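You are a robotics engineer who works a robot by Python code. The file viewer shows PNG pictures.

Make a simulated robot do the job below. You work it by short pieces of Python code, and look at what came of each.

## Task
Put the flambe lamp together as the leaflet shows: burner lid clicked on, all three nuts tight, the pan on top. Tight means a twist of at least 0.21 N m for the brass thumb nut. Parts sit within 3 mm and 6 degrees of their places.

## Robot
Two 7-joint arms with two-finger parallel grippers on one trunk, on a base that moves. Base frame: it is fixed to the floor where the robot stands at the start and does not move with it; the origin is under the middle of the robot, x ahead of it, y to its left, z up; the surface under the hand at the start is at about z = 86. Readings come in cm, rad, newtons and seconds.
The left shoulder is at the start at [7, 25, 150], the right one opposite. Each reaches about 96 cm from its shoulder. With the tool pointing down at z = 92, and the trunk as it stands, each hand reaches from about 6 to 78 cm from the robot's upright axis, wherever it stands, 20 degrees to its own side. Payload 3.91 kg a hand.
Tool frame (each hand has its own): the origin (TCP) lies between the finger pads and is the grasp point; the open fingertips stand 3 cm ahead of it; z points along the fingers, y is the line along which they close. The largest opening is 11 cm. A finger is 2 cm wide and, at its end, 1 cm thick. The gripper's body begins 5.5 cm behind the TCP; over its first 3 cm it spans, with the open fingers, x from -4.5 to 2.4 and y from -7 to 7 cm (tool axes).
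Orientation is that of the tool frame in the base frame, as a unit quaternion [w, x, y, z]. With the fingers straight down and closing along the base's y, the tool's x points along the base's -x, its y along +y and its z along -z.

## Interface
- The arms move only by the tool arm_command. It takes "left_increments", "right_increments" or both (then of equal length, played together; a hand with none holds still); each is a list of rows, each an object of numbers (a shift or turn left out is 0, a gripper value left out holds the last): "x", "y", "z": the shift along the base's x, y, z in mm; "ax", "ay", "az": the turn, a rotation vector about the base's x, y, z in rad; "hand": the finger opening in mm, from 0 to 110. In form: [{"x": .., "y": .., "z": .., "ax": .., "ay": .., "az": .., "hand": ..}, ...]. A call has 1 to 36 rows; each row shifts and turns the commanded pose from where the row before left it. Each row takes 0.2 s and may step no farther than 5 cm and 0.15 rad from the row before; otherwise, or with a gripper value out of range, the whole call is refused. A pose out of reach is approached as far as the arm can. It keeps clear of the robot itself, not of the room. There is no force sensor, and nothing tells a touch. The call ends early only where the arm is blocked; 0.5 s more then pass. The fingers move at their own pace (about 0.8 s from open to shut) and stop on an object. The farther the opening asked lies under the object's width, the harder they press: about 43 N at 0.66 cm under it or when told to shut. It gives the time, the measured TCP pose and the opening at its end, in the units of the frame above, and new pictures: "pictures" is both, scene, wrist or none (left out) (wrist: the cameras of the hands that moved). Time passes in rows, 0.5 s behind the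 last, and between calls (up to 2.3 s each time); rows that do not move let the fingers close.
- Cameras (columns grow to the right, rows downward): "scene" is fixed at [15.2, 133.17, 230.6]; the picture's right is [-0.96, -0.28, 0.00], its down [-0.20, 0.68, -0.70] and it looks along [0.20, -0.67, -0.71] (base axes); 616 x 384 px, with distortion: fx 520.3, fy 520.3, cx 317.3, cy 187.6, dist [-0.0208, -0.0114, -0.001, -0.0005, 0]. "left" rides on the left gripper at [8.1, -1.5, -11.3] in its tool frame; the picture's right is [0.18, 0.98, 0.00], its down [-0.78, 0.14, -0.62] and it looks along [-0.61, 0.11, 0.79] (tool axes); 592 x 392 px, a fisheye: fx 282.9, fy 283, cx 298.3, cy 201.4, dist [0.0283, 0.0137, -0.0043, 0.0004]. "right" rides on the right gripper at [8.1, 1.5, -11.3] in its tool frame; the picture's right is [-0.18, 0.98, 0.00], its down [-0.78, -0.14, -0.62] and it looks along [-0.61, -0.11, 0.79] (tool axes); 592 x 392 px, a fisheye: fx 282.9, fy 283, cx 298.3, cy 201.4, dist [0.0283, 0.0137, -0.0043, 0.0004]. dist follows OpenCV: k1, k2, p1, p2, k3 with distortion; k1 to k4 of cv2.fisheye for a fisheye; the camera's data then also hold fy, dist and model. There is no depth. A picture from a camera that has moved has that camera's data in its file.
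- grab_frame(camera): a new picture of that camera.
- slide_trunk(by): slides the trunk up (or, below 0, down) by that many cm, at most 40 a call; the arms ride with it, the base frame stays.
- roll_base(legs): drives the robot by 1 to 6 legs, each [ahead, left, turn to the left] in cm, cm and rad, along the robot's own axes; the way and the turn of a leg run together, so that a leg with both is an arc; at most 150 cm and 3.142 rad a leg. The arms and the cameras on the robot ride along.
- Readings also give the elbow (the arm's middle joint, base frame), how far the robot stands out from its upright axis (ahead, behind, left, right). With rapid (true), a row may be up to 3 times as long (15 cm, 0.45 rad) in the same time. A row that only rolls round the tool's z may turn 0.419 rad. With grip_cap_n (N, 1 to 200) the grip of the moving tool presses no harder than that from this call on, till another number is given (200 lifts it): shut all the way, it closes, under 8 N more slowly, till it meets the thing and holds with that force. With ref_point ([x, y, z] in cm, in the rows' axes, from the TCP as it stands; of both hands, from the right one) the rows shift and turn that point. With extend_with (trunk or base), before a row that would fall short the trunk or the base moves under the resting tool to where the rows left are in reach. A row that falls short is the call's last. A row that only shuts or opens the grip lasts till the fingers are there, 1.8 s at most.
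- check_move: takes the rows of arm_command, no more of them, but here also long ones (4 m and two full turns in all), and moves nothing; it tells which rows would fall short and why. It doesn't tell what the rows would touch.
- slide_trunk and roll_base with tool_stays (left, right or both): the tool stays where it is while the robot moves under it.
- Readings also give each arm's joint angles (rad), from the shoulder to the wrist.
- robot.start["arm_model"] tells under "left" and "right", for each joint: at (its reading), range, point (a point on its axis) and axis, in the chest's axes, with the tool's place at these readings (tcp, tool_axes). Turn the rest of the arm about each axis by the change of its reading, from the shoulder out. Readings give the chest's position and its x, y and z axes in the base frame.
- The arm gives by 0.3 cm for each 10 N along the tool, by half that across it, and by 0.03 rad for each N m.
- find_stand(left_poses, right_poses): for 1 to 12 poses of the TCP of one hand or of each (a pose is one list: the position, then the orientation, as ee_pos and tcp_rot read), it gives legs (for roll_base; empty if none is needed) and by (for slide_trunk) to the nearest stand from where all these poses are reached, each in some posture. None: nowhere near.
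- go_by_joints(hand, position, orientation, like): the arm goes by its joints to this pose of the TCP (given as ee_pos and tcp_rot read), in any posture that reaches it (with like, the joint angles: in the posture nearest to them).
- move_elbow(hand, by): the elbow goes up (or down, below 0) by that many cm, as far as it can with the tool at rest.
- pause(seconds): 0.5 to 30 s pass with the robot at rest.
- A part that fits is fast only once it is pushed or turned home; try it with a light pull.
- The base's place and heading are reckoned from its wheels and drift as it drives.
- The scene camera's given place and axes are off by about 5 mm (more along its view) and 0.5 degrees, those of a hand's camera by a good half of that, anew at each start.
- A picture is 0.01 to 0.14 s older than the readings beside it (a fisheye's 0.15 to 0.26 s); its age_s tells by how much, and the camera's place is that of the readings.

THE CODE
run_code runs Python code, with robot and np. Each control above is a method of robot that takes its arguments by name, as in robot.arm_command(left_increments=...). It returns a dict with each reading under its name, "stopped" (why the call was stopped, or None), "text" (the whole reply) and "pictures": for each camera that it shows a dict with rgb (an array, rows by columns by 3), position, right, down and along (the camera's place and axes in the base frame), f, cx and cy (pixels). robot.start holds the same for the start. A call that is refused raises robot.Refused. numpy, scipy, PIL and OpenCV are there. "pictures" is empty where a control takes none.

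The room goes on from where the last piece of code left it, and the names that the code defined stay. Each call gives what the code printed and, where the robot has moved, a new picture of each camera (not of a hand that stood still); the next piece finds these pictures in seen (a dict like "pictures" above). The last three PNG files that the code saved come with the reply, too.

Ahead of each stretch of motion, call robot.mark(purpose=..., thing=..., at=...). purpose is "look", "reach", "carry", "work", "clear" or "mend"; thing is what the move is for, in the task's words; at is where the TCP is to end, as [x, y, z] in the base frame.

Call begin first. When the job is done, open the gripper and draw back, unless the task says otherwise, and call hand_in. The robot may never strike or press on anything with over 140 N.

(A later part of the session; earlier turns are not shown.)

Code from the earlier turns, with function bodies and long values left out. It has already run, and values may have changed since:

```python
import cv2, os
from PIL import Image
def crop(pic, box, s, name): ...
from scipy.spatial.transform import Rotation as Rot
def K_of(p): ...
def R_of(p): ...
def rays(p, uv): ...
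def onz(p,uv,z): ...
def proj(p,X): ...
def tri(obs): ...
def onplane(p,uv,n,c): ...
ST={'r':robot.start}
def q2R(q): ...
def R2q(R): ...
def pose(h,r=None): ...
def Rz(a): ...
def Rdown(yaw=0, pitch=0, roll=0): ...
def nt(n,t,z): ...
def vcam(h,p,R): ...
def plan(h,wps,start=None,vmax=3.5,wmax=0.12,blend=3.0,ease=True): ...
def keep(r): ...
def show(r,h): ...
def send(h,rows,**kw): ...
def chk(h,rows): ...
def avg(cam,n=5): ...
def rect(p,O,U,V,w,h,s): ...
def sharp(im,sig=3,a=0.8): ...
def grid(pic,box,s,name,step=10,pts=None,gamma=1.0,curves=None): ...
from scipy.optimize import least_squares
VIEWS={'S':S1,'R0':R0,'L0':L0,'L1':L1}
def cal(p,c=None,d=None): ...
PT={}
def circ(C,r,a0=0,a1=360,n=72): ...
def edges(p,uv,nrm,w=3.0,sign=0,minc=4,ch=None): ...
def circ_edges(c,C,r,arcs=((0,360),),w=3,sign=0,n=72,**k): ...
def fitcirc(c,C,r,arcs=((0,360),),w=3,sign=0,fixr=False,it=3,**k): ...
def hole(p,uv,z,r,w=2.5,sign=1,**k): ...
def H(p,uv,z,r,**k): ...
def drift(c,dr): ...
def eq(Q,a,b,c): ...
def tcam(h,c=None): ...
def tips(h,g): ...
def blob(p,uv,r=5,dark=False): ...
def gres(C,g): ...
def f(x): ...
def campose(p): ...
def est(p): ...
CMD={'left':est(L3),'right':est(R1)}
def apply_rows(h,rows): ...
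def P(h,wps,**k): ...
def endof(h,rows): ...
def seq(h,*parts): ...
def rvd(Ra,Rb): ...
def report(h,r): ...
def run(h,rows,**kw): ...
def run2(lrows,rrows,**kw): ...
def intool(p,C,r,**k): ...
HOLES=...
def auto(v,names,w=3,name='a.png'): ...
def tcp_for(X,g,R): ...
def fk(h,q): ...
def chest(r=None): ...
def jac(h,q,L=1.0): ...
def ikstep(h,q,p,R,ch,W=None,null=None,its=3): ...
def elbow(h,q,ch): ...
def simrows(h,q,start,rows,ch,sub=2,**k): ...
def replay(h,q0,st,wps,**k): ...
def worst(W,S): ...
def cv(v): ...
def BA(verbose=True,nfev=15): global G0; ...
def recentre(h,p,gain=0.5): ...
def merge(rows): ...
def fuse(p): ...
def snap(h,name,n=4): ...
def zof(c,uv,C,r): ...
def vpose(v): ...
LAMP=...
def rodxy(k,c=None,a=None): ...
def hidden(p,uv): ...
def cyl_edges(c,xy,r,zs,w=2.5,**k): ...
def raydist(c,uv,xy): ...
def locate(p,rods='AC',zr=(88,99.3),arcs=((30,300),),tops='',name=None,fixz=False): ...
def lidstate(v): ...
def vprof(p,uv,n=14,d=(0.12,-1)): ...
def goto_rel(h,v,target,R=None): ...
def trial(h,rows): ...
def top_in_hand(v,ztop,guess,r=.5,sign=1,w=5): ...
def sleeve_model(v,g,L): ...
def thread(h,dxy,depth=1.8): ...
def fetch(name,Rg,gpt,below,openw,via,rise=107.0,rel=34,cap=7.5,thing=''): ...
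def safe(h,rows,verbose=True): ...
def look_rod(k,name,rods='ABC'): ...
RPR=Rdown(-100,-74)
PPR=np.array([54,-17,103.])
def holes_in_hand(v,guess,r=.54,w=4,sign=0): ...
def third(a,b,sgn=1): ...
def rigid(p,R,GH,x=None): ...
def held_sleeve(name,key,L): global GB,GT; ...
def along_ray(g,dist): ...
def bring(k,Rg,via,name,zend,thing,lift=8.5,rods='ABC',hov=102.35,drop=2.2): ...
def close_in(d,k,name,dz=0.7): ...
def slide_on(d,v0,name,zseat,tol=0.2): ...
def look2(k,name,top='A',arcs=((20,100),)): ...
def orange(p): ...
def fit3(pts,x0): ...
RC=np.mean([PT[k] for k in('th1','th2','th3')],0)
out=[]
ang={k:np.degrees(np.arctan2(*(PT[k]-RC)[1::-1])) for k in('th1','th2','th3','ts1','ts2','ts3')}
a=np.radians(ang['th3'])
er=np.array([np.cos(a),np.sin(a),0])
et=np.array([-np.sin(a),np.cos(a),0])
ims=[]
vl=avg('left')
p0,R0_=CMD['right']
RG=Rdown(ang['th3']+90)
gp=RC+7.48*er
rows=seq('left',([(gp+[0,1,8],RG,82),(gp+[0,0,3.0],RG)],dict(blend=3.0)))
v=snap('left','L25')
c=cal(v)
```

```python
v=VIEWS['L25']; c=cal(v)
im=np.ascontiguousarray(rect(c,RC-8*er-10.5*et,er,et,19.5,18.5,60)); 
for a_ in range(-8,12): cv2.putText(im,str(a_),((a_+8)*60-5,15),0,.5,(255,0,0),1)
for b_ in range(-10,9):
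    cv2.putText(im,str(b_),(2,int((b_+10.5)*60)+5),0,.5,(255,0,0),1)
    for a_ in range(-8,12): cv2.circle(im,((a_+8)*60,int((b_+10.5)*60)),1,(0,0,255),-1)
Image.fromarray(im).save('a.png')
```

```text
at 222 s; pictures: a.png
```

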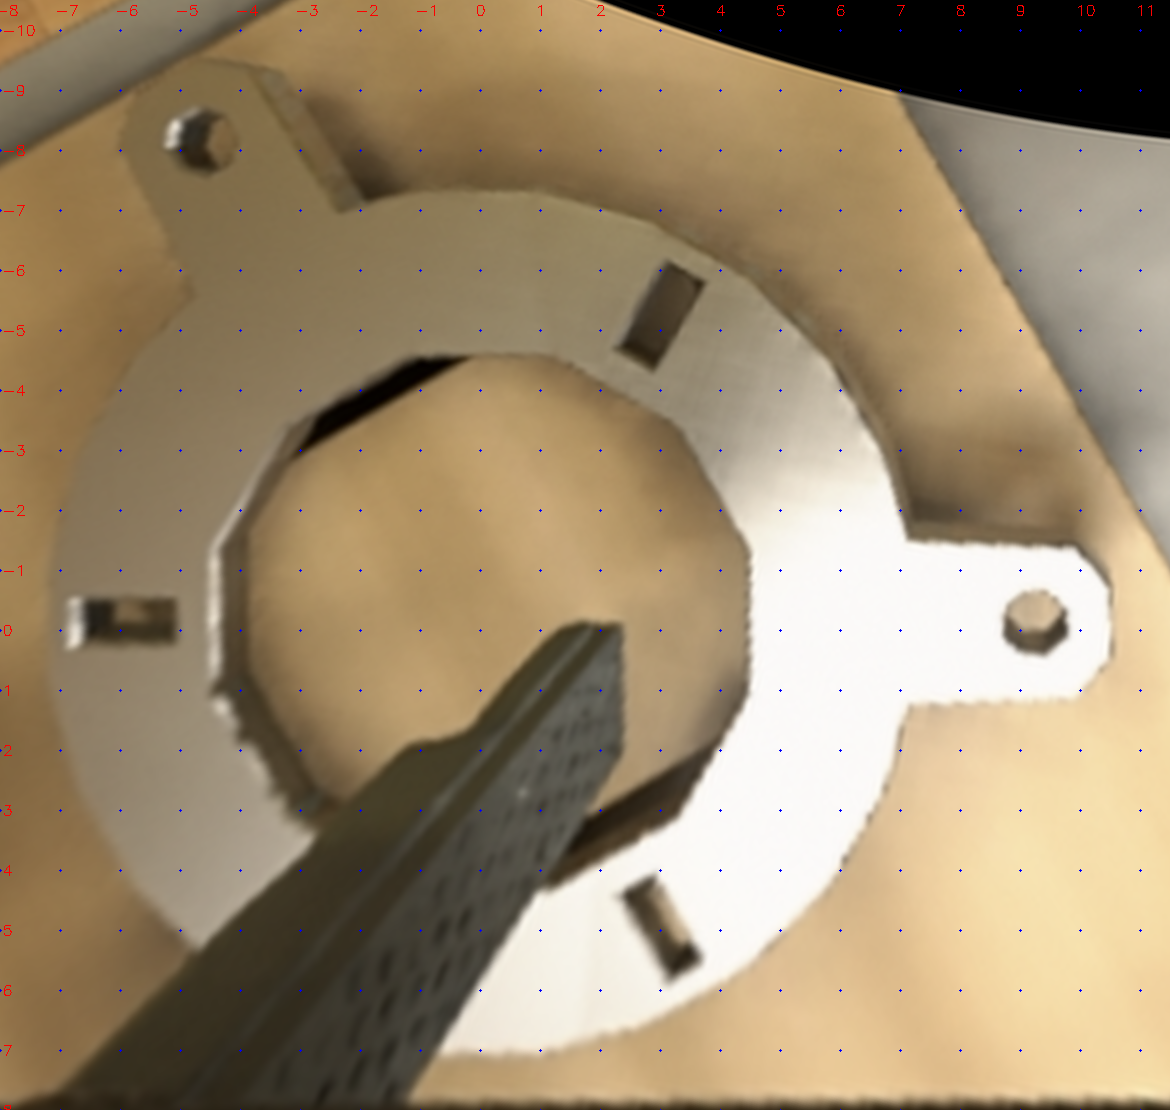

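```python
def ringmodel():
    Pt=[];Nn=[];Tg=[]
    def seg(a,b,n,tag,m=0.15):
        a=np.array(a,float);b=np.array(b,float); d=b-a; nr=np.array([d[1],-d[0]])/np.linalg.norm(d)
        for s in np.linspace(m,1-m,n): Pt.append(a+s*d); Nn.append(nr); Tg.append(tag)
    for k in range(3):
        M=Rz(120*k)[:2,:2]; S=Rz(120*k+60)[:2,:2]
        for t in np.radians(np.arange(0,360,15)):
            u=np.array([np.cos(t),np.sin(t)]); Pt.append(M@([9.16,0]+0.52*u)); Nn.append(M@u); Tg.append('h%d'%k)
        q=[(5.03,-.36),(6.72,-.36),(6.72,.36),(5.03,.36)]
        for i in range(4): seg(S@q[i],S@q[(i+1)%4],8 if i%2==0 else 4,'s%d'%k,.2)
        seg(M@(7.05,-1.35),M@(9.8,-1.25),8,'a%d'%k); seg(M@(9.8,1.25),M@(7.05,1.35),8,'a%d'%k)
        for t in np.radians(np.arange(18,103,3)):
            u=M@np.array([np.cos(t),np.sin(t)]); Pt.append(7.17*u); Nn.append(u); Tg.append('o')
    for k in range(12):
        M=Rz(30*k)[:2,:2]; seg(M@(4.45,-1.19),M@(4.45,1.19),6,'i')
    return np.c_[np.array(Pt),np.zeros(len(Pt))],np.c_[np.array(Nn),np.zeros(len(Pt))],np.array(Tg)
RMP,RMN,RMT=ringmodel()
def ringfit(c,o,Rr,mask=None,name=None,ws=(3,2,1.5),level=False,box=(200,20,560,260),sc=4):
    x=np.zeros(6); place=lambda x,X:(Rot.from_rotvec(x[3:]).as_matrix()@Rr@X.T).T+o+x[:3]
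    for w in ws:
        uv=proj(c,place(x,RMP)); tn=proj(c,place(x,RMP+0.05*np.cross([0,0,1],RMN)))-uv; tn/=np.linalg.norm(tn,axis=1)[:,None]; nr=np.c_[tn[:,1],-tn[:,0]]
        ok=(uv[:,0]>4)&(uv[:,0]<588)&(uv[:,1]>4)&(uv[:,1]<385)
        if mask is not None: ok&=~mask(uv)
        idx=[];E=[]
        for i in np.where(ok)[0]:
            e=edges(c,uv[i:i+1],nr[i:i+1],w=w,minc=7)
            if len(e): idx.append(i); E.append(e[0])
        idx=np.array(idx);E=np.array(E)
        f=lambda y:np.r_[((proj(c,place(y,RMP[idx]))-E)*nr[idx]).sum(1),y[3:5]*(3000 if level else 0.1)]
        s=least_squares(f,x,loss='cauchy',f_scale=0.35); x=s.x
    o2=o+x[:3]; R2=Rot.from_rotvec(x[3:]).as_matrix()@Rr
    print('ring o',o2,'rot',np.degrees(x[3:]),'n',len(idx),'med',np.median(np.abs(s.fun)).round(2))
    if name: grid(c,box,sc,name,step=20,curves=[proj(c,place(x,RMP[idx]))])
    return o2,R2
def polymask(*polys):
    from matplotlib.path import Path
    return lambda uv:np.any([Path(p).contains_points(uv) for p in polys],0)
def polymask(*polys):
    return lambda uv:np.array([any(cv2.pointPolygonTest(np.array(p,np.float32),(float(a),float(b)),False)>=0 for p in polys) for a,b in uv])
BODYL=[(0,195),(140,200),(470,250),(592,300),(592,392),(0,392)]
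oR,RR=ringfit(cal(v),RC+[-0.13,-0.02,0.15],Rz(ang['th3']),mask=polymask(BODYL,[(370,152),(392,156),(440,250),(378,250),(358,182)]),name='a.png')
tg=oR+RR@[7.44,0,0]; p,R=v['tcp']; print(tg,p,np.degrees(np.arctan2(RR[1,0],RR[0,0])),np.degrees(np.arctan2(-R[1,1],-R[0,1])))
dd=np.r_[tg[:2]-p[:2],tg[2]-1.12+3-p[2]]; print(dd)
if np.abs(dd[:2]).max()<0.4 and abs(dd[2]+2.8)<0.3:
    p0,Rc=CMD['left']
    rows=seq('left',([(p0+[dd[0],dd[1],-0.6],Rc,74),(p0+dd,Rc)],dict(vmax=1.2,blend=0.5)),[{'x':0},{'hand':0},{'x':0}])
    r=run('left',rows,grip_cap_n=7.5)
```

```text
ring o [55.81 36.98 89.17] rot [0.25 0.18 0.19] n 274 med 0.31
[57.25 29.68 89.14] [57.33 29.9  93.93] -78.83349094456894 -78.9580743167125
[-0.09 -0.21 -2.91]
left t 225.7 cmd [57.29 29.53 91.09] meas-cmd [0.   0.29 0.34] [ 0.82 -0.15 -0.07] grip 6.06 stopped None
   j [0.857, 0.354, -1.59, 1.375, 0.929, -1.218, 1.342] elbow [41.48, 60.06, 124.91] chest z 149.92
at 226 s; pictures: scene, left, a.png
```

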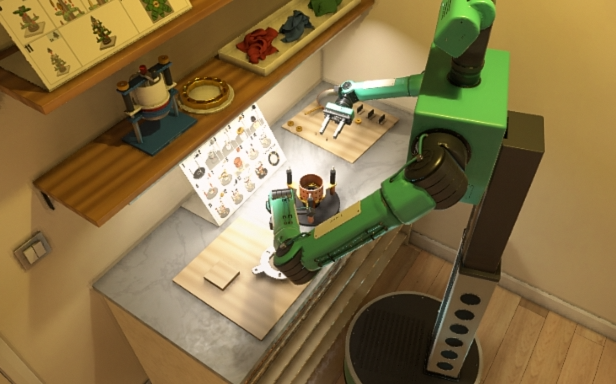

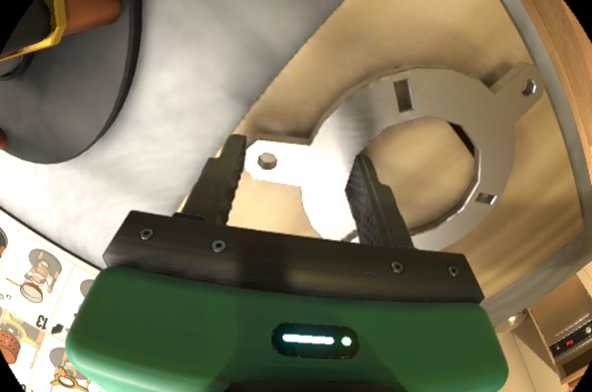

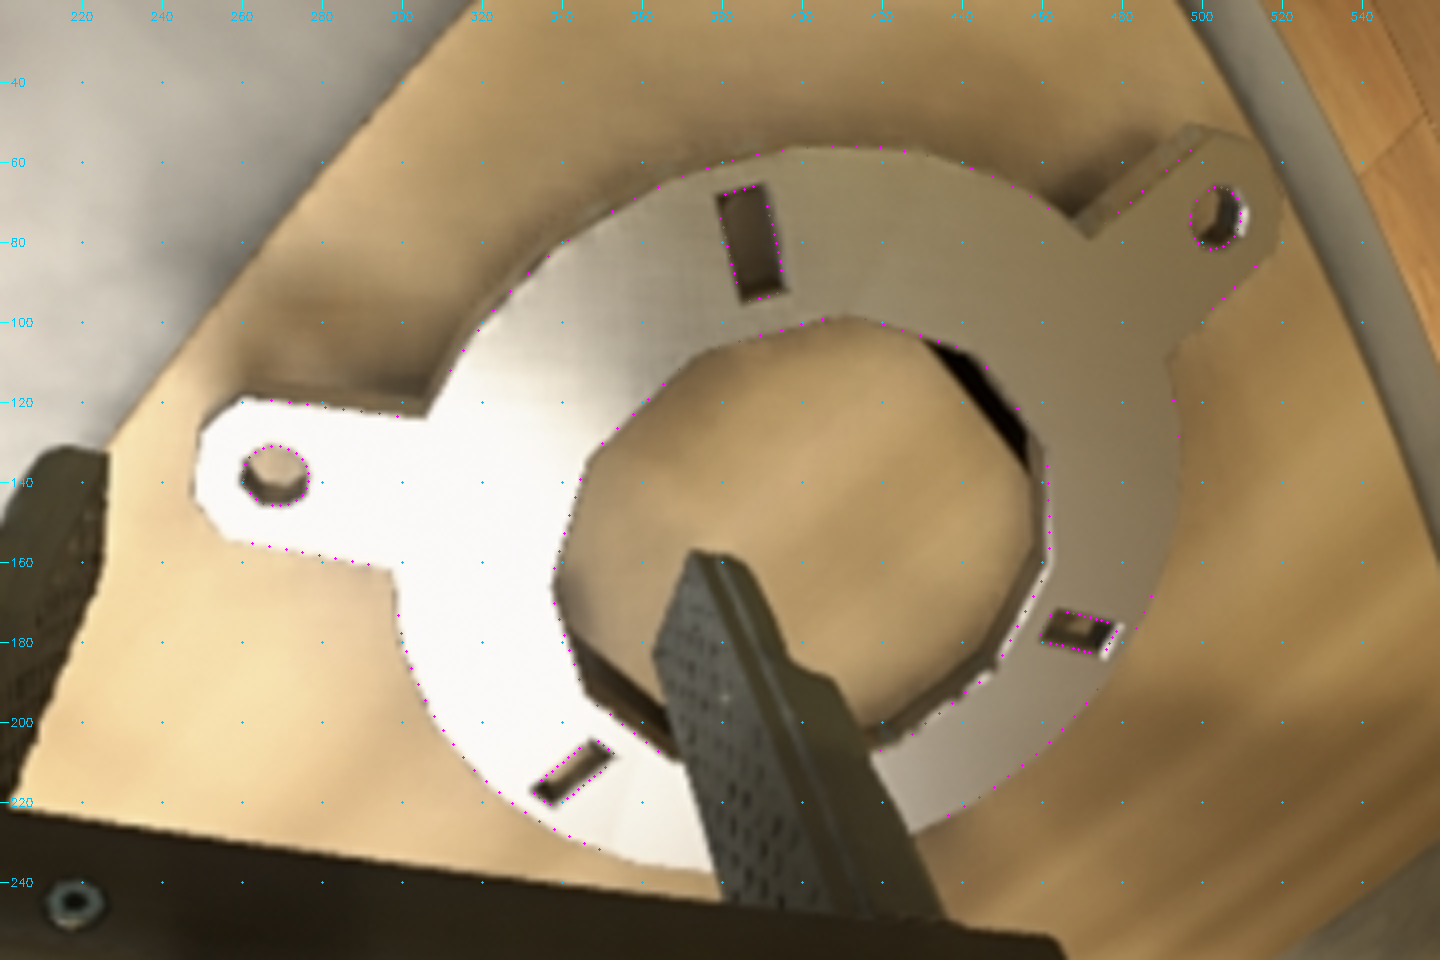

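```python
v=snap('left','L26'); p,R=v['tcp']
MASKR=polymask(BODYL,[(355,148),(374,152),(420,250),(356,250),(342,188)],[(228,130),(250,132),(248,170),(232,228),(180,215)])
o2,R2=ringfit(cal(v),oR,RR,mask=MASKR,name='a.png',ws=(4,2.5,1.5))
print('in hand',R.T@(o2-p),R.T@R2, 'grip pt',R.T@(o2+R2@[7.44,0,0]-p))
```

```text
L26 est-cmd [0.01 0.3  0.32] [ 0.78 -0.03 -0.09]
ring o [55.86 37.14 89.17] rot [ 0.03 -0.41  0.06] n 205 med 0.32
in hand [0.04 7.42 2.34] [[-0.01 -1.    0.  ]
 [-1.    0.01  0.01]
 [-0.01 -0.   -1.  ]] grip pt [-0.01 -0.02  2.27]
at 226 s; pictures: a.png
```

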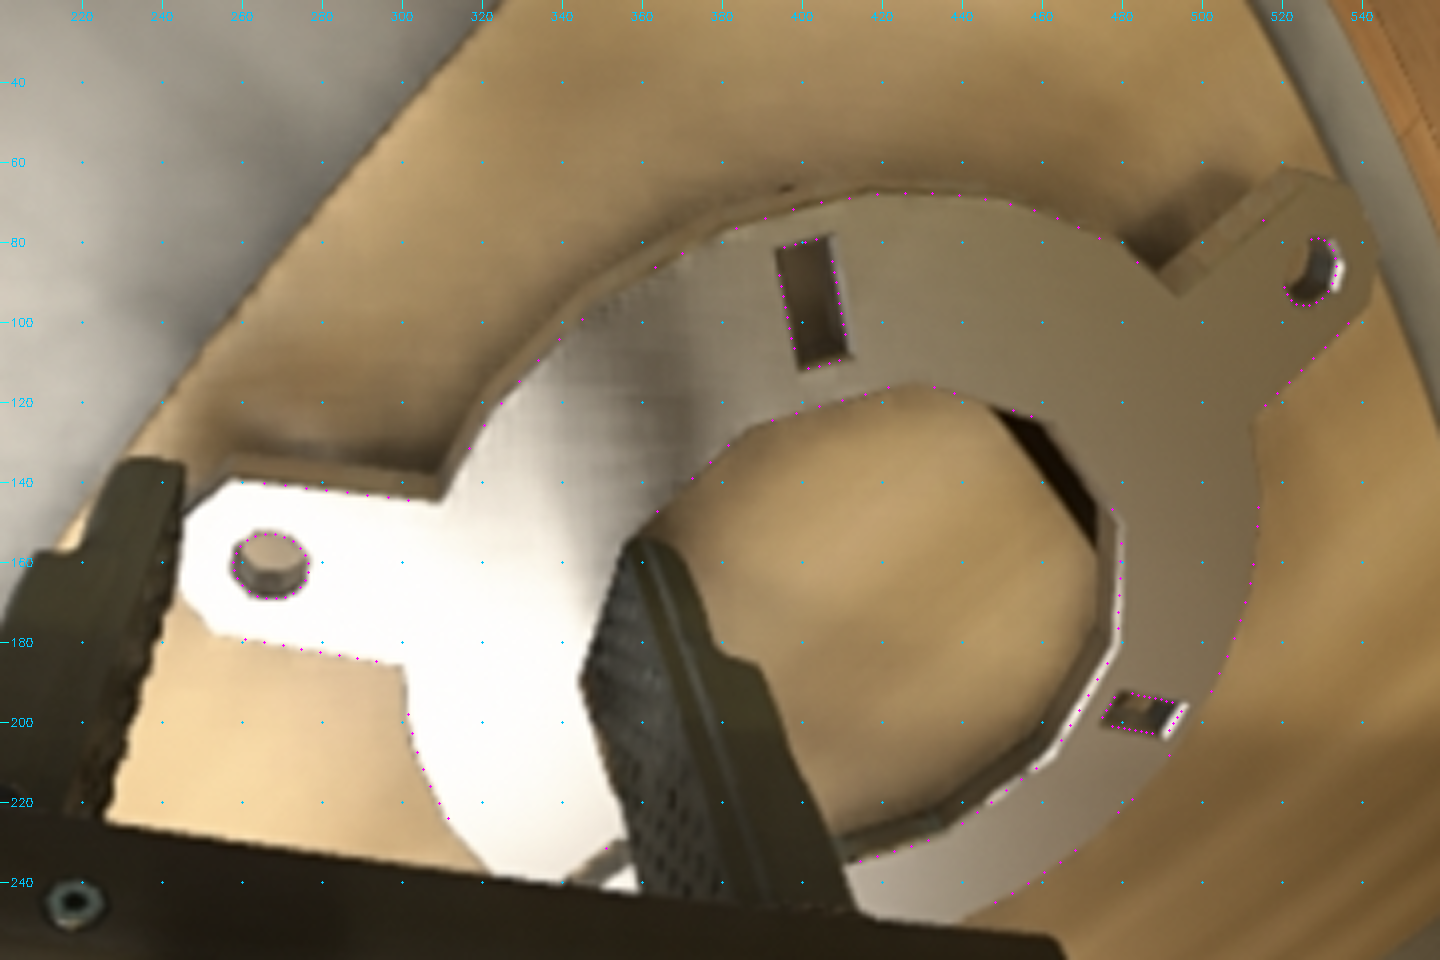

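```python
GO=R.T@(o2-p); GR=R.T@R2
def ring_in_hand(name,ws=(3,2,1.5),pic='a.png'):
    global GO,GR
    v=snap('left',name); p,R=v['tcp']
    o,Rr=ringfit(cal(v),p+R@GO,R@GR,mask=MASKR,name=pic,ws=ws); GO=R.T@(o-p); GR=R.T@Rr
    print('in hand: inner edge',GO+GR@[4.45,0,0],'tip',GO+GR@[10.4,0,0],'normal in base (deg)',np.degrees(Rr[:2,2]))
    print('holes',[ (o+Rr@Rz(120*k)@[9.16,0,0]).round(2) for k in range(3)]); return v,o,Rr
robot.mark(purpose='carry',thing='top ring onto the rods',at=[49.3,2.4,102.1])
r=run('left',[{'hand':0},{'x':0},{'z':3},{'z':5},{'z':6}],grip_cap_n=40)
v,o,Rr=ring_in_hand('L27',ws=(5,3,1.5))
```

```text
Traceback (most recent call last):
  File "code112", line 10, in <module>
    r=run('left',[{'hand':0},{'x':0},{'z':3},{'z':5},{'z':6}],grip_cap_n=40)
  File "code21", line 32, in run
    r=keep(robot.arm_command(**{h+'_increments':rows[i:i+36]},**kw)); apply_rows(h,rows[i:i+36])
                                                                      ~~~~~~~~~~^^^^^^^^^^^^^^^^
  File "code21", line 14, in apply_rows
    if 'hand' in w: GR[h]=w['hand']
                    ~~^^^
IndexError: only integers, slices (`:`), ellipsis (`...`), numpy.newaxis (`None`) and integer or boolean arrays are valid indices
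at 227 s; pictures: scene, left
```

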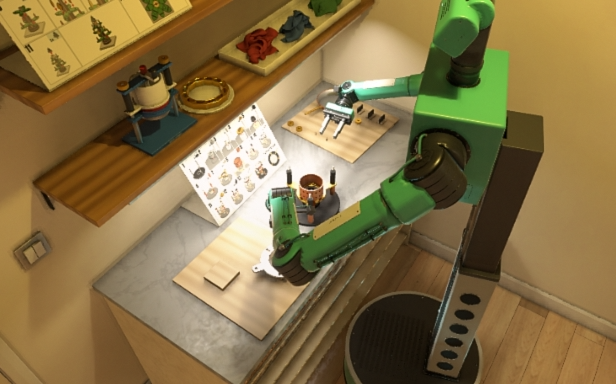

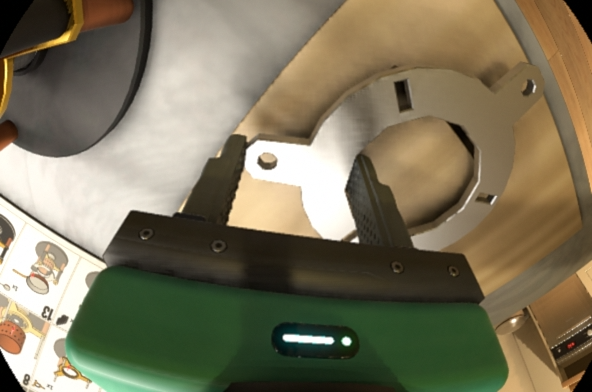

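```python
GRR=GR.copy(); GR={'left':0,'right':46}
print(CMD['left'][0])
if CMD['left'][0][2]<91.5: apply_rows('left',[{'hand':0},{'x':0},{'z':3},{'z':5},{'z':6}])
report('left',ST['r'])
def ring_in_hand(name,ws=(3,2,1.5),pic='a.png'):
    global GO,GRR
    v=snap('left',name); p,R=v['tcp']
    o,Rr=ringfit(cal(v),p+R@GO,R@GRR,mask=MASKR,name=pic,ws=ws); GO=R.T@(o-p); GRR=R.T@Rr
    print('in hand: inner edge',GO+GRR@[4.45,0,0],'tip',GO+GRR@[10.4,0,0],'normal in base (deg)',np.degrees(Rr[:2,2]))
    print('holes',[ (o+Rr@Rz(120*k)@[9.16,0,0]).round(2) for k in range(3)]); return v,o,Rr
v,o,Rr=ring_in_hand('L27',ws=(3,2,1.5))
```

```text
[57.29 29.53 91.09]
left t 227.2 cmd [57.29 29.53 92.49] meas-cmd [ 0.11  0.07 -0.02] [ 0.01 -0.11 -0.19] grip 6.04 stopped None
   j [0.862, 0.37, -1.58, 1.412, 0.93, -1.227, 1.351] elbow [41.64, 61.07, 125.16] chest z 149.88
L27 est-cmd [ 0.05  0.16 -0.03] [ 0.01 -0.09 -0.12]
ring o [55.91 36.97 90.12] rot [-0.02  0.11 -0.02] n 217 med 0.31
in hand: inner edge [0.02 2.97 2.29] tip [-0.02 -2.98  2.24] normal in base (deg) [-0.18  0.51]
holes [array([57.68, 27.98, 90.21]), array([62.8 , 43.  , 90.09]), array([47.24, 39.92, 90.07])]
at 227 s; pictures: a.png
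```

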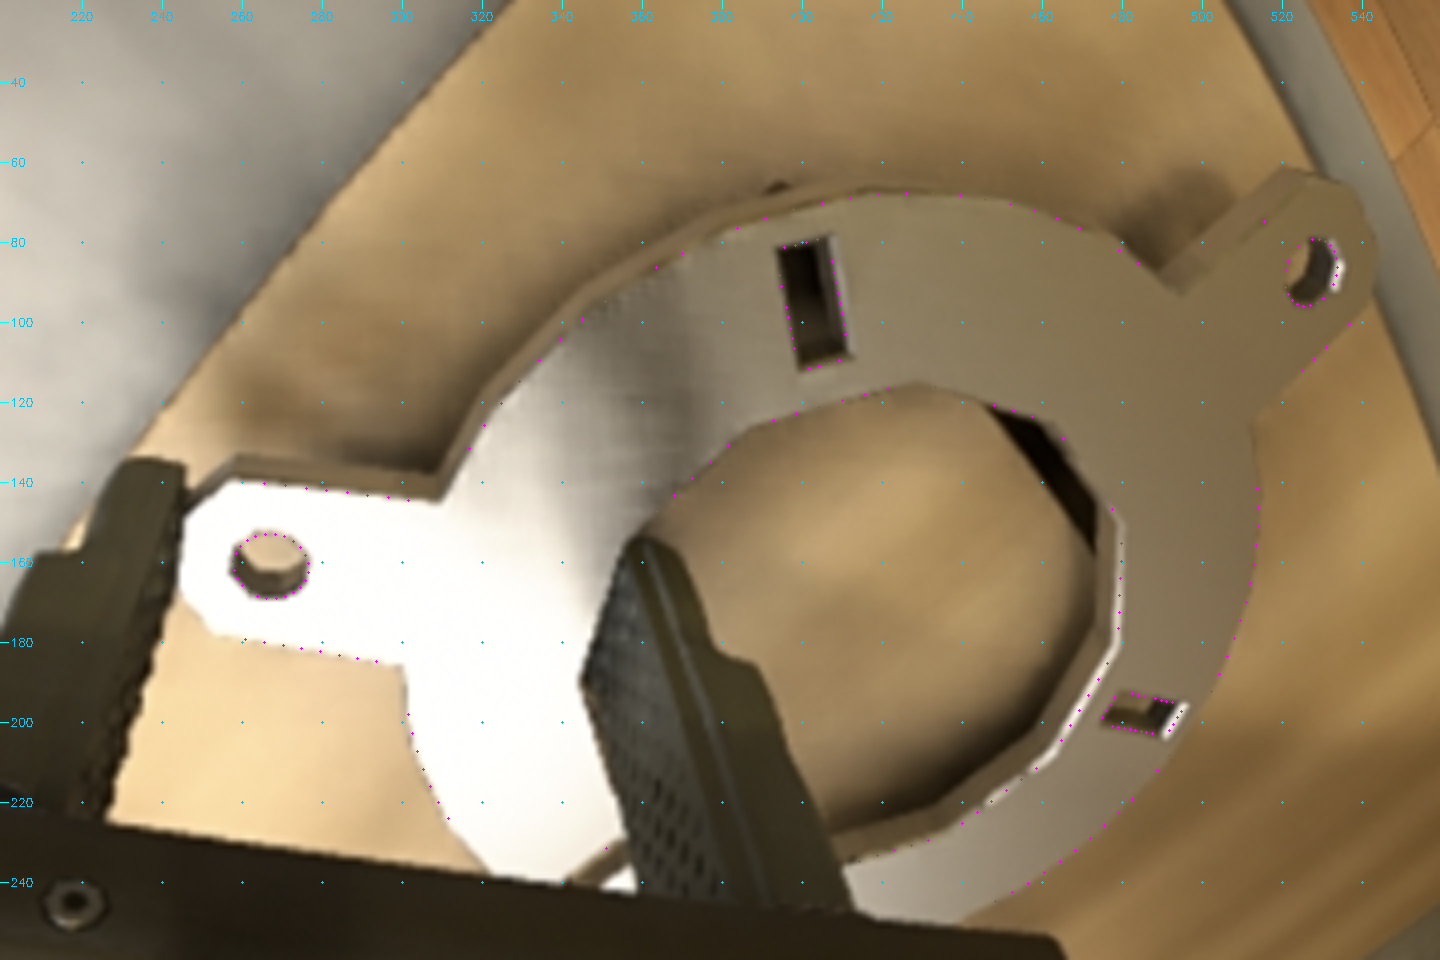

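```python
def orth(M):
    U,_,Vt=np.linalg.svd(M); return U@Vt
RT=Rz(LAMP['a']+240); Rt=orth(RT@GRR.T); ot=np.r_[LAMP['c'],101.38+1.3+0.6]; pt=ot-Rt@GO; print(pt,rvd(Rt,Rdown(-44.55)))
p0,R0_=CMD['left']
rows=seq('left',([(np.r_[p0[:2],107.5],R0_),(pt+[0,0,1.8],Rt)],dict(blend=5,vmax=3.0,wmax=0.1)),[{'z':-7},{'z':-7},{'z':-4}])
trial('left',rows); print(len(rows),robot.check_move(left_increments=merge(rows))['text'][:200])
run('left',rows)
v,o,Rr=ring_in_hand('L28',pic=None); vr=snap('right','R54'); c=cal(v)
grid(v,(200,20,580,260),4,'a.png',step=20,curves=[proj(c,circ(np.r_[rodxy(k),z],r_)) for k in 'CA' for z,r_ in((101.38,.33),(99.1,1.0))])
grid(vr,(180,0,400,140),7,'b.png',step=20)
```

```text
[ 49.34   2.44 105.55] [ 0.36 -0.38 -0.34]
  margin [1.88 0.22 0.88 0.81 1.77 0.51 1.55] elbow t 50.7 z 126..131 shelf 17.0 end [ 1.06 -0.18 -1.69  1.32  1.08 -1.44  0.78]
20 every row is in reach
left t 232.0 cmd [ 49.34   2.44 105.55] meas-cmd [-0.02  0.1   0.13] [ 0.08 -0.05  0.22] grip 6.04 stopped None
   j [1.061, -0.173, -1.688, 1.328, 1.075, -1.442, 0.785] elbow [46.88, 39.31, 130.53] chest z 149.97
L28 est-cmd [-0.04  0.18  0.04] [ 0.11 -0.05  0.2 ]
ring o [ 54.5    7.94 103.37] rot [-0.06  0.18 -0.2 ] n 226 med 0.32
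in hand: inner edge [0.03 2.97 2.25] tip [ 0.02 -2.98  2.18] normal in base (deg) [ 0.13 -0.05]
holes [array([ 48.08,   1.41, 103.38]), array([ 63.37,   5.64, 103.35]), array([ 52.06,  16.77, 103.38])]
R54 est-cmd [-0.11  0.06  0.  ] [-0.31  0.27 -0.1 ]
at 232 s; pictures: scene, left, a.png, b.png
```

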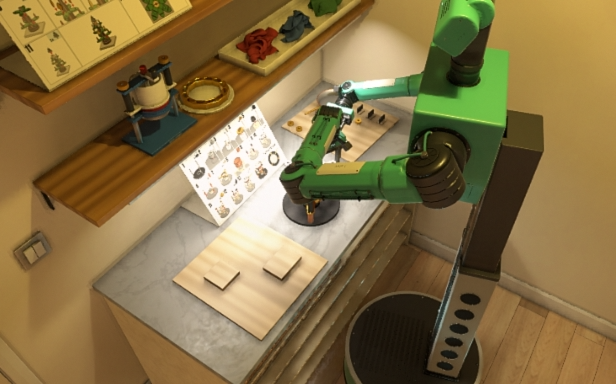

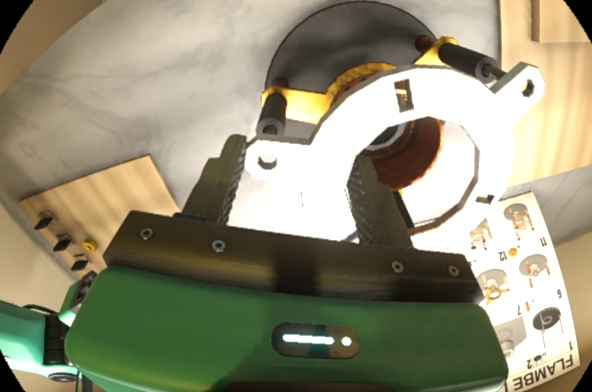

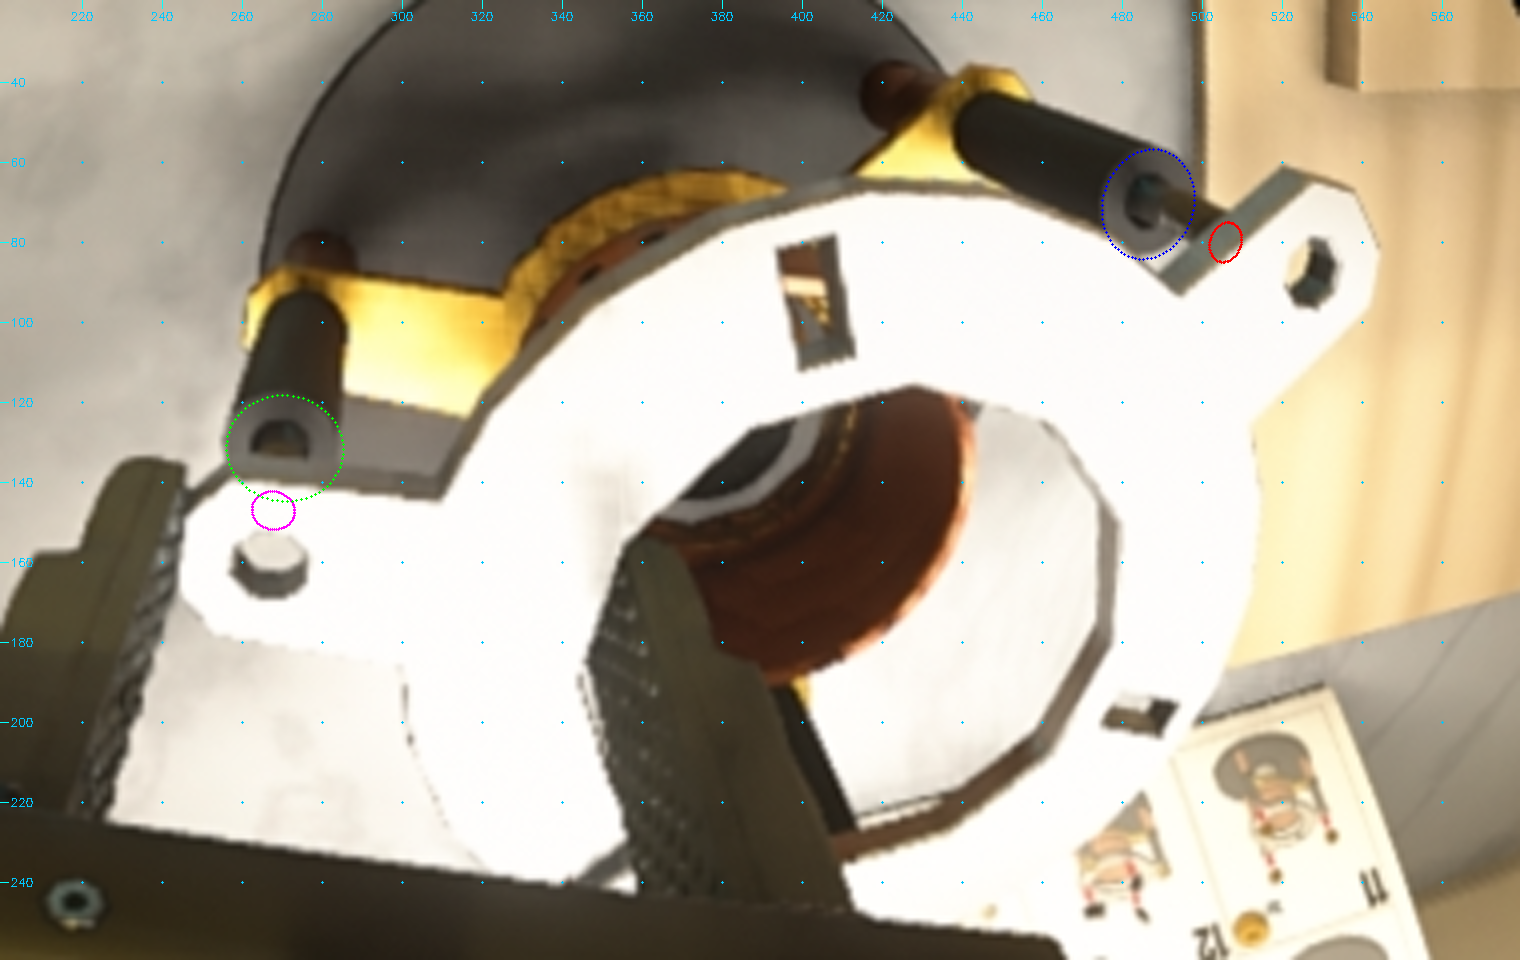

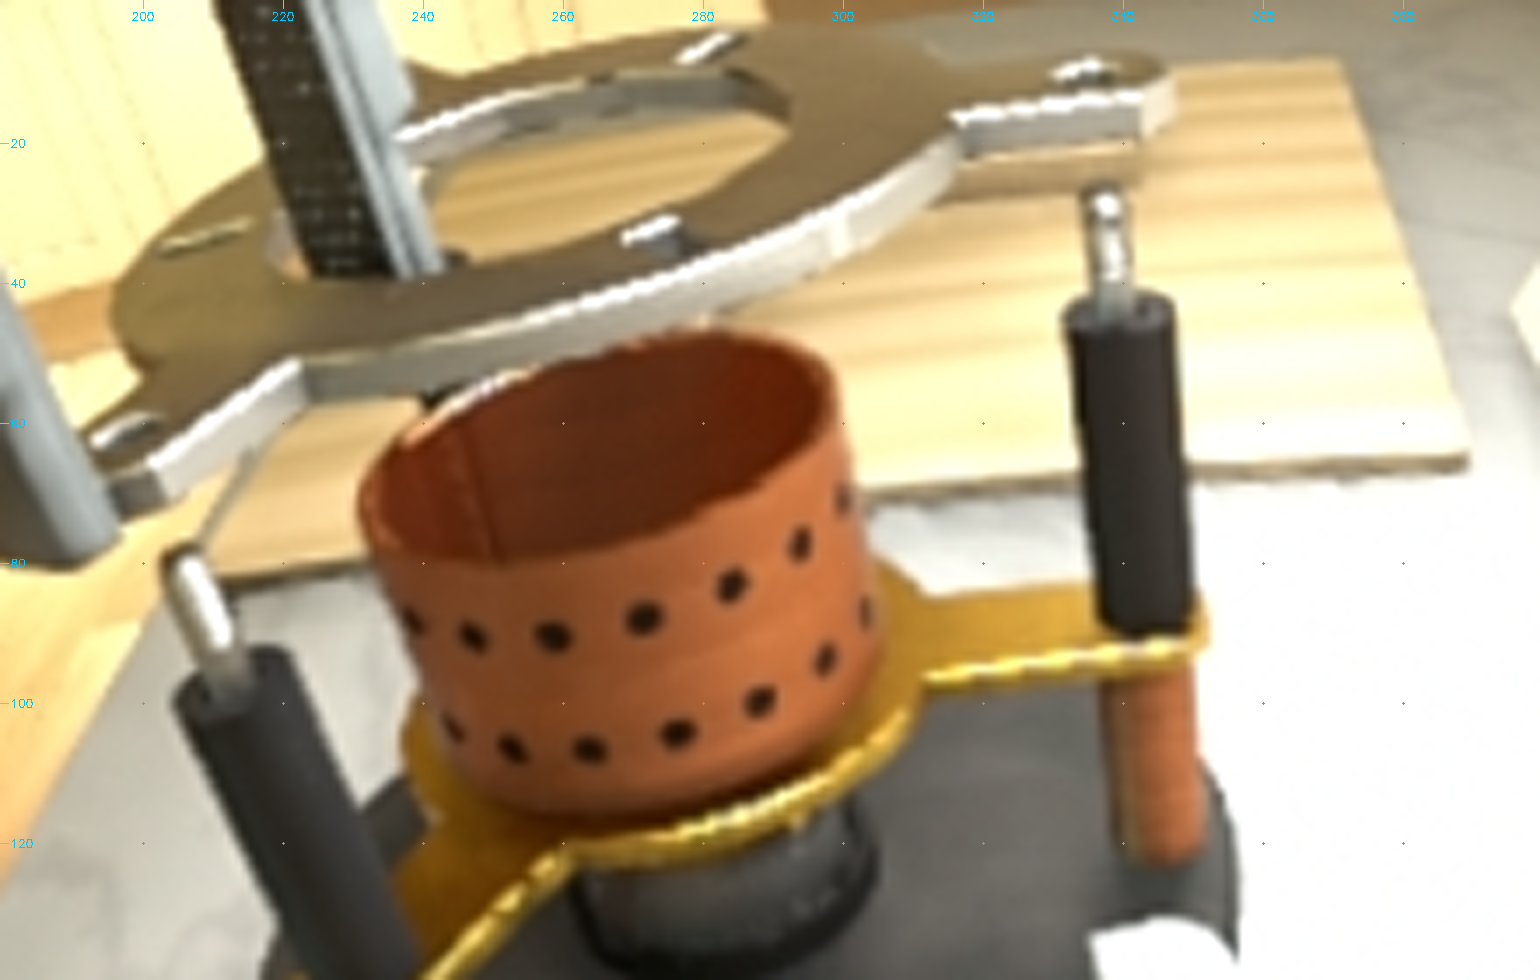

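```python
def ring_delta(v,o,Rr,vr=None):
    c=cal(v); H3={k:o+Rr@Rz(120*i)@[9.16,0,0] for i,k in enumerate('CBA')}
    for k,arc in (('C',(40,230)),('A',(20,260))):
        try:
            C,rr,E,e=fitcirc(c,np.r_[rodxy(k),99.1],.51,w=2.5,sign=1,arcs=(arc,) if 0 else ((0,360),),fixr=True); print(k,'sleeve bore',C[:2]-rodxy(k),e,len(E),'delta',C[:2]-H3[k][:2])
        except Exception as ex: print(k,ex)
    D=circ_edges(c,np.r_[LAMP['c'],87.2],10.72,((110,215),),3,1,n=240,minc=15)
    X=onz(c,D,87.2)[:,:2]; s=least_squares(lambda x:np.linalg.norm(X-x,axis=1)-10.72,LAMP['c'],loss='cauchy',f_scale=.04); print('disc',s.x,len(D),np.median(abs(s.fun)),'delta',s.x-o[:2])
    return H3
H3=ring_delta(v,o,Rr)
c=cal(v); cr=cal(vr); t=[]
for k in 'CA':
    u=proj(c,np.r_[rodxy(k),100.6])[0]
    t.append(grid(v,(u[0]-30,u[1]-30,u[0]+30,u[1]+30),12,None,step=5,gamma=.6,curves=[proj(c,circ(np.r_[rodxy(k),99.1],.51)),proj(c,circ(np.r_[rodxy(k),101.38],.385)),proj(c,circ(H3[k],.52)),proj(c,circ(np.r_[H3[k][:2],99.1],.385))]))
Image.fromarray(np.concatenate(t,1)).save('a.png'); t=[]
for k in 'CB':
    u=proj(cr,np.r_[rodxy(k),101.8])[0]; u[1]=max(u[1],30)
    t.append(grid(vr,(u[0]-30,u[1]-30,u[0]+30,u[1]+30),12,None,step=5,curves=[proj(cr,circ(np.r_[rodxy(k),99.1],1)),proj(cr,circ(np.r_[rodxy(k),101.38],.33)),proj(cr,circ(H3[k],.52))]))
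Image.fromarray(np.concatenate(t,1)).save('b.png')
```

```text
C sleeve bore [-0.09 -0.02] 0.011006456446407853 51 delta [-0.04 -0.23]
A sleeve bore [-0.08  0.01] 0.010249072284736926 64 delta [-0.02 -0.19]
disc [54.44  7.77] 70 0.009768313941694196 delta [-0.06 -0.17]
at 232 s; pictures: a.png, b.png
```

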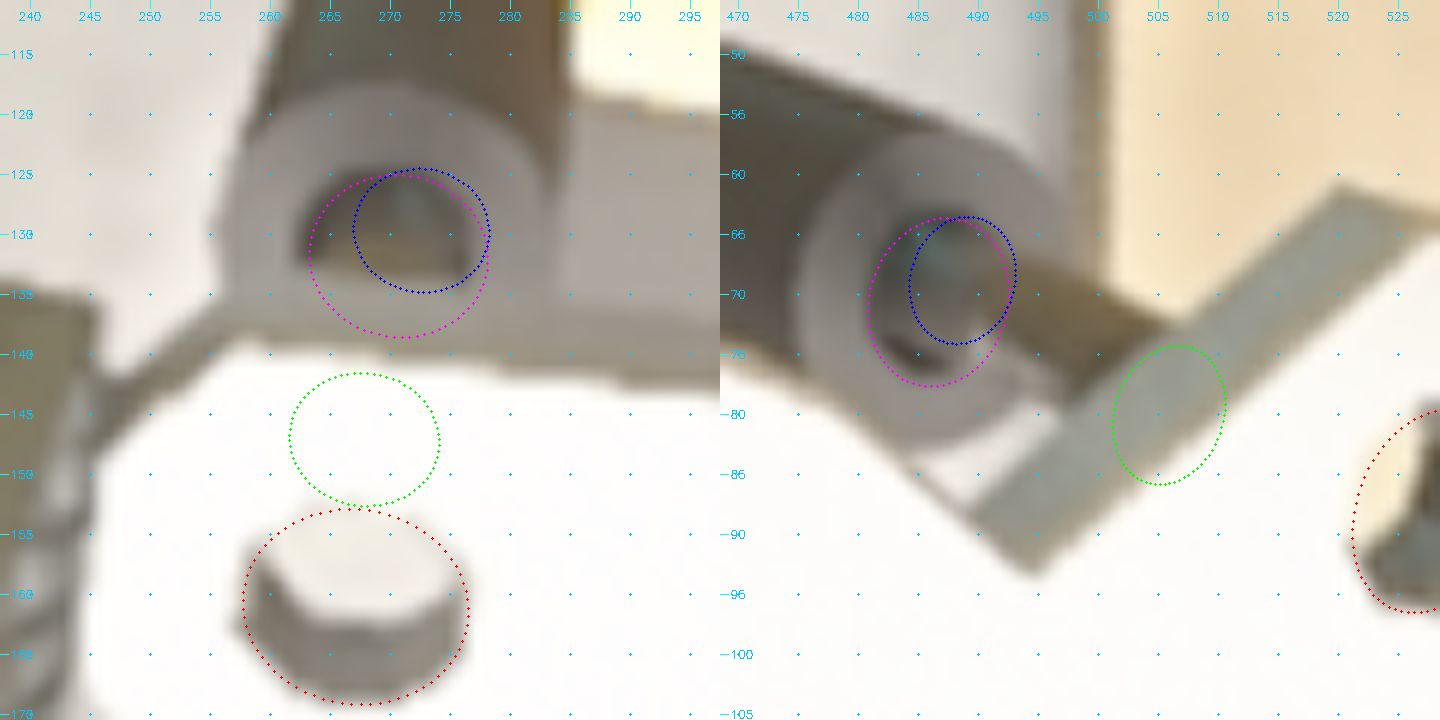

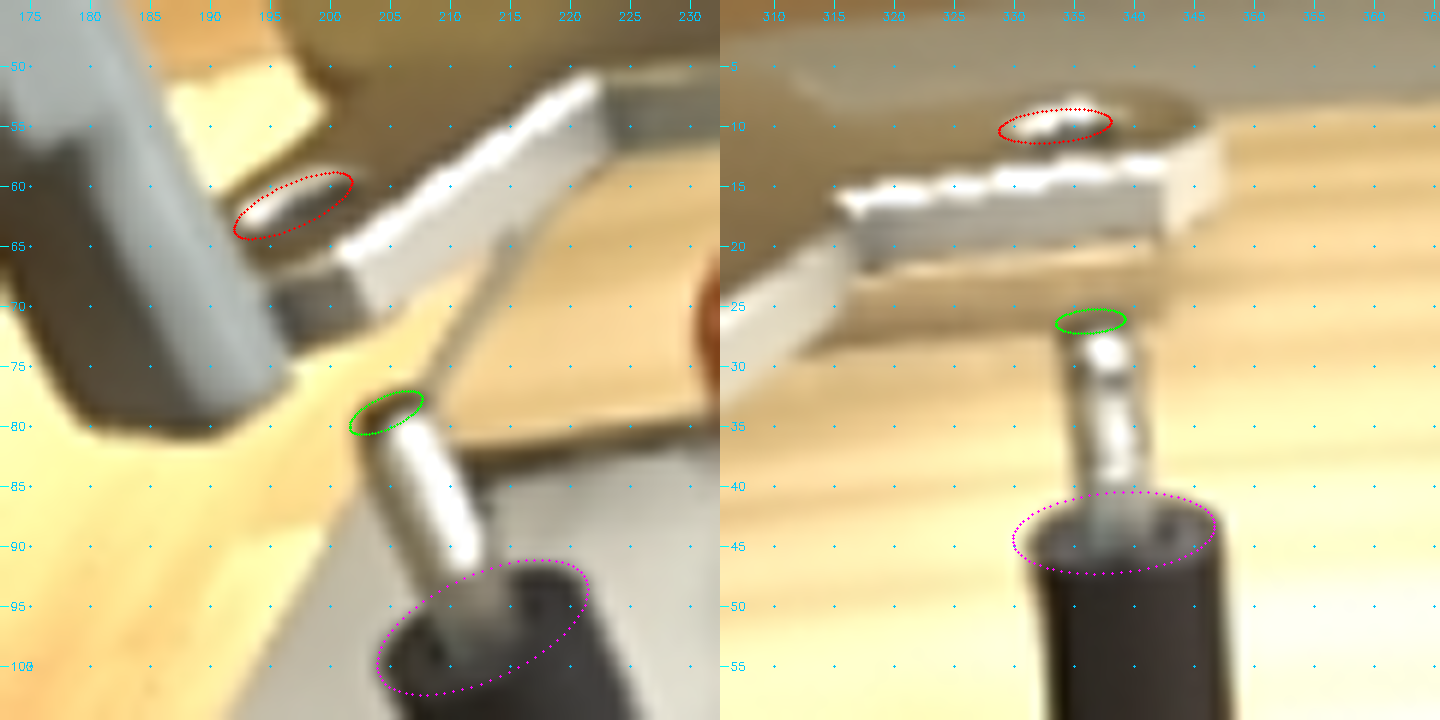

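```python
def ring_look(name):
    v,o,Rr=ring_in_hand(name,pic=None); vr=avg('right'); H3=ring_delta(v,o,Rr)
    c=cal(v); cr=cal(vr); t=[]
    for k in 'CA':
        u=proj(c,np.r_[rodxy(k),100.9])[0]
        t.append(grid(v,(u[0]-30,u[1]-30,u[0]+30,u[1]+30),12,None,step=5,gamma=.6,curves=[proj(c,circ(np.r_[H3[k][:2],99.1],.51)),proj(c,circ(np.r_[H3[k][:2],101.38],.385)),proj(c,circ(H3[k],.52))]))
    Image.fromarray(np.concatenate(t,1)).save('a.png')
    grid(vr,(180,0,400,140),7,'b.png',step=20); return v,o,Rr
run('left',[{'x':0,'y':-2.0,'z':-1.5},{'z':-5},{'z':-4.5}])
v,o,Rr=ring_look('L29')
```

```text
left t 233.1 cmd [ 49.34   2.24 104.45] meas-cmd [0.12 0.24 0.25] [ 0.08 -0.05  0.22] grip 6.04 stopped None
   j [1.047, -0.182, -1.696, 1.302, 1.065, -1.426, 0.775] elbow [46.57, 39.06, 130.15] chest z 149.97
L29 est-cmd [0.1  0.21 0.16] [ 0.05 -0.05  0.24]
ring o [ 54.63   7.77 102.38] rot [-0.09  0.   -0.05] n 224 med 0.31
in hand: inner edge [0.04 2.96 2.24] tip [ 0.03 -2.99  2.16] normal in base (deg) [0.13 0.11]
holes [array([ 48.2 ,   1.25, 102.41]), array([ 63.5 ,   5.47, 102.37]), array([ 52.19,  16.6 , 102.37])]
C sleeve bore [-0.02 -0.08] 0.034089817380086096 55 delta [-0.09 -0.12]
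A sleeve bore [-0.   -0.09] 0.009079167799689092 68 delta [-0.07 -0.12]
disc [54.51  7.66] 57 0.00889095797029249 delta [-0.12 -0.11]
at 233 s; pictures: scene, left, a.png, b.png
```

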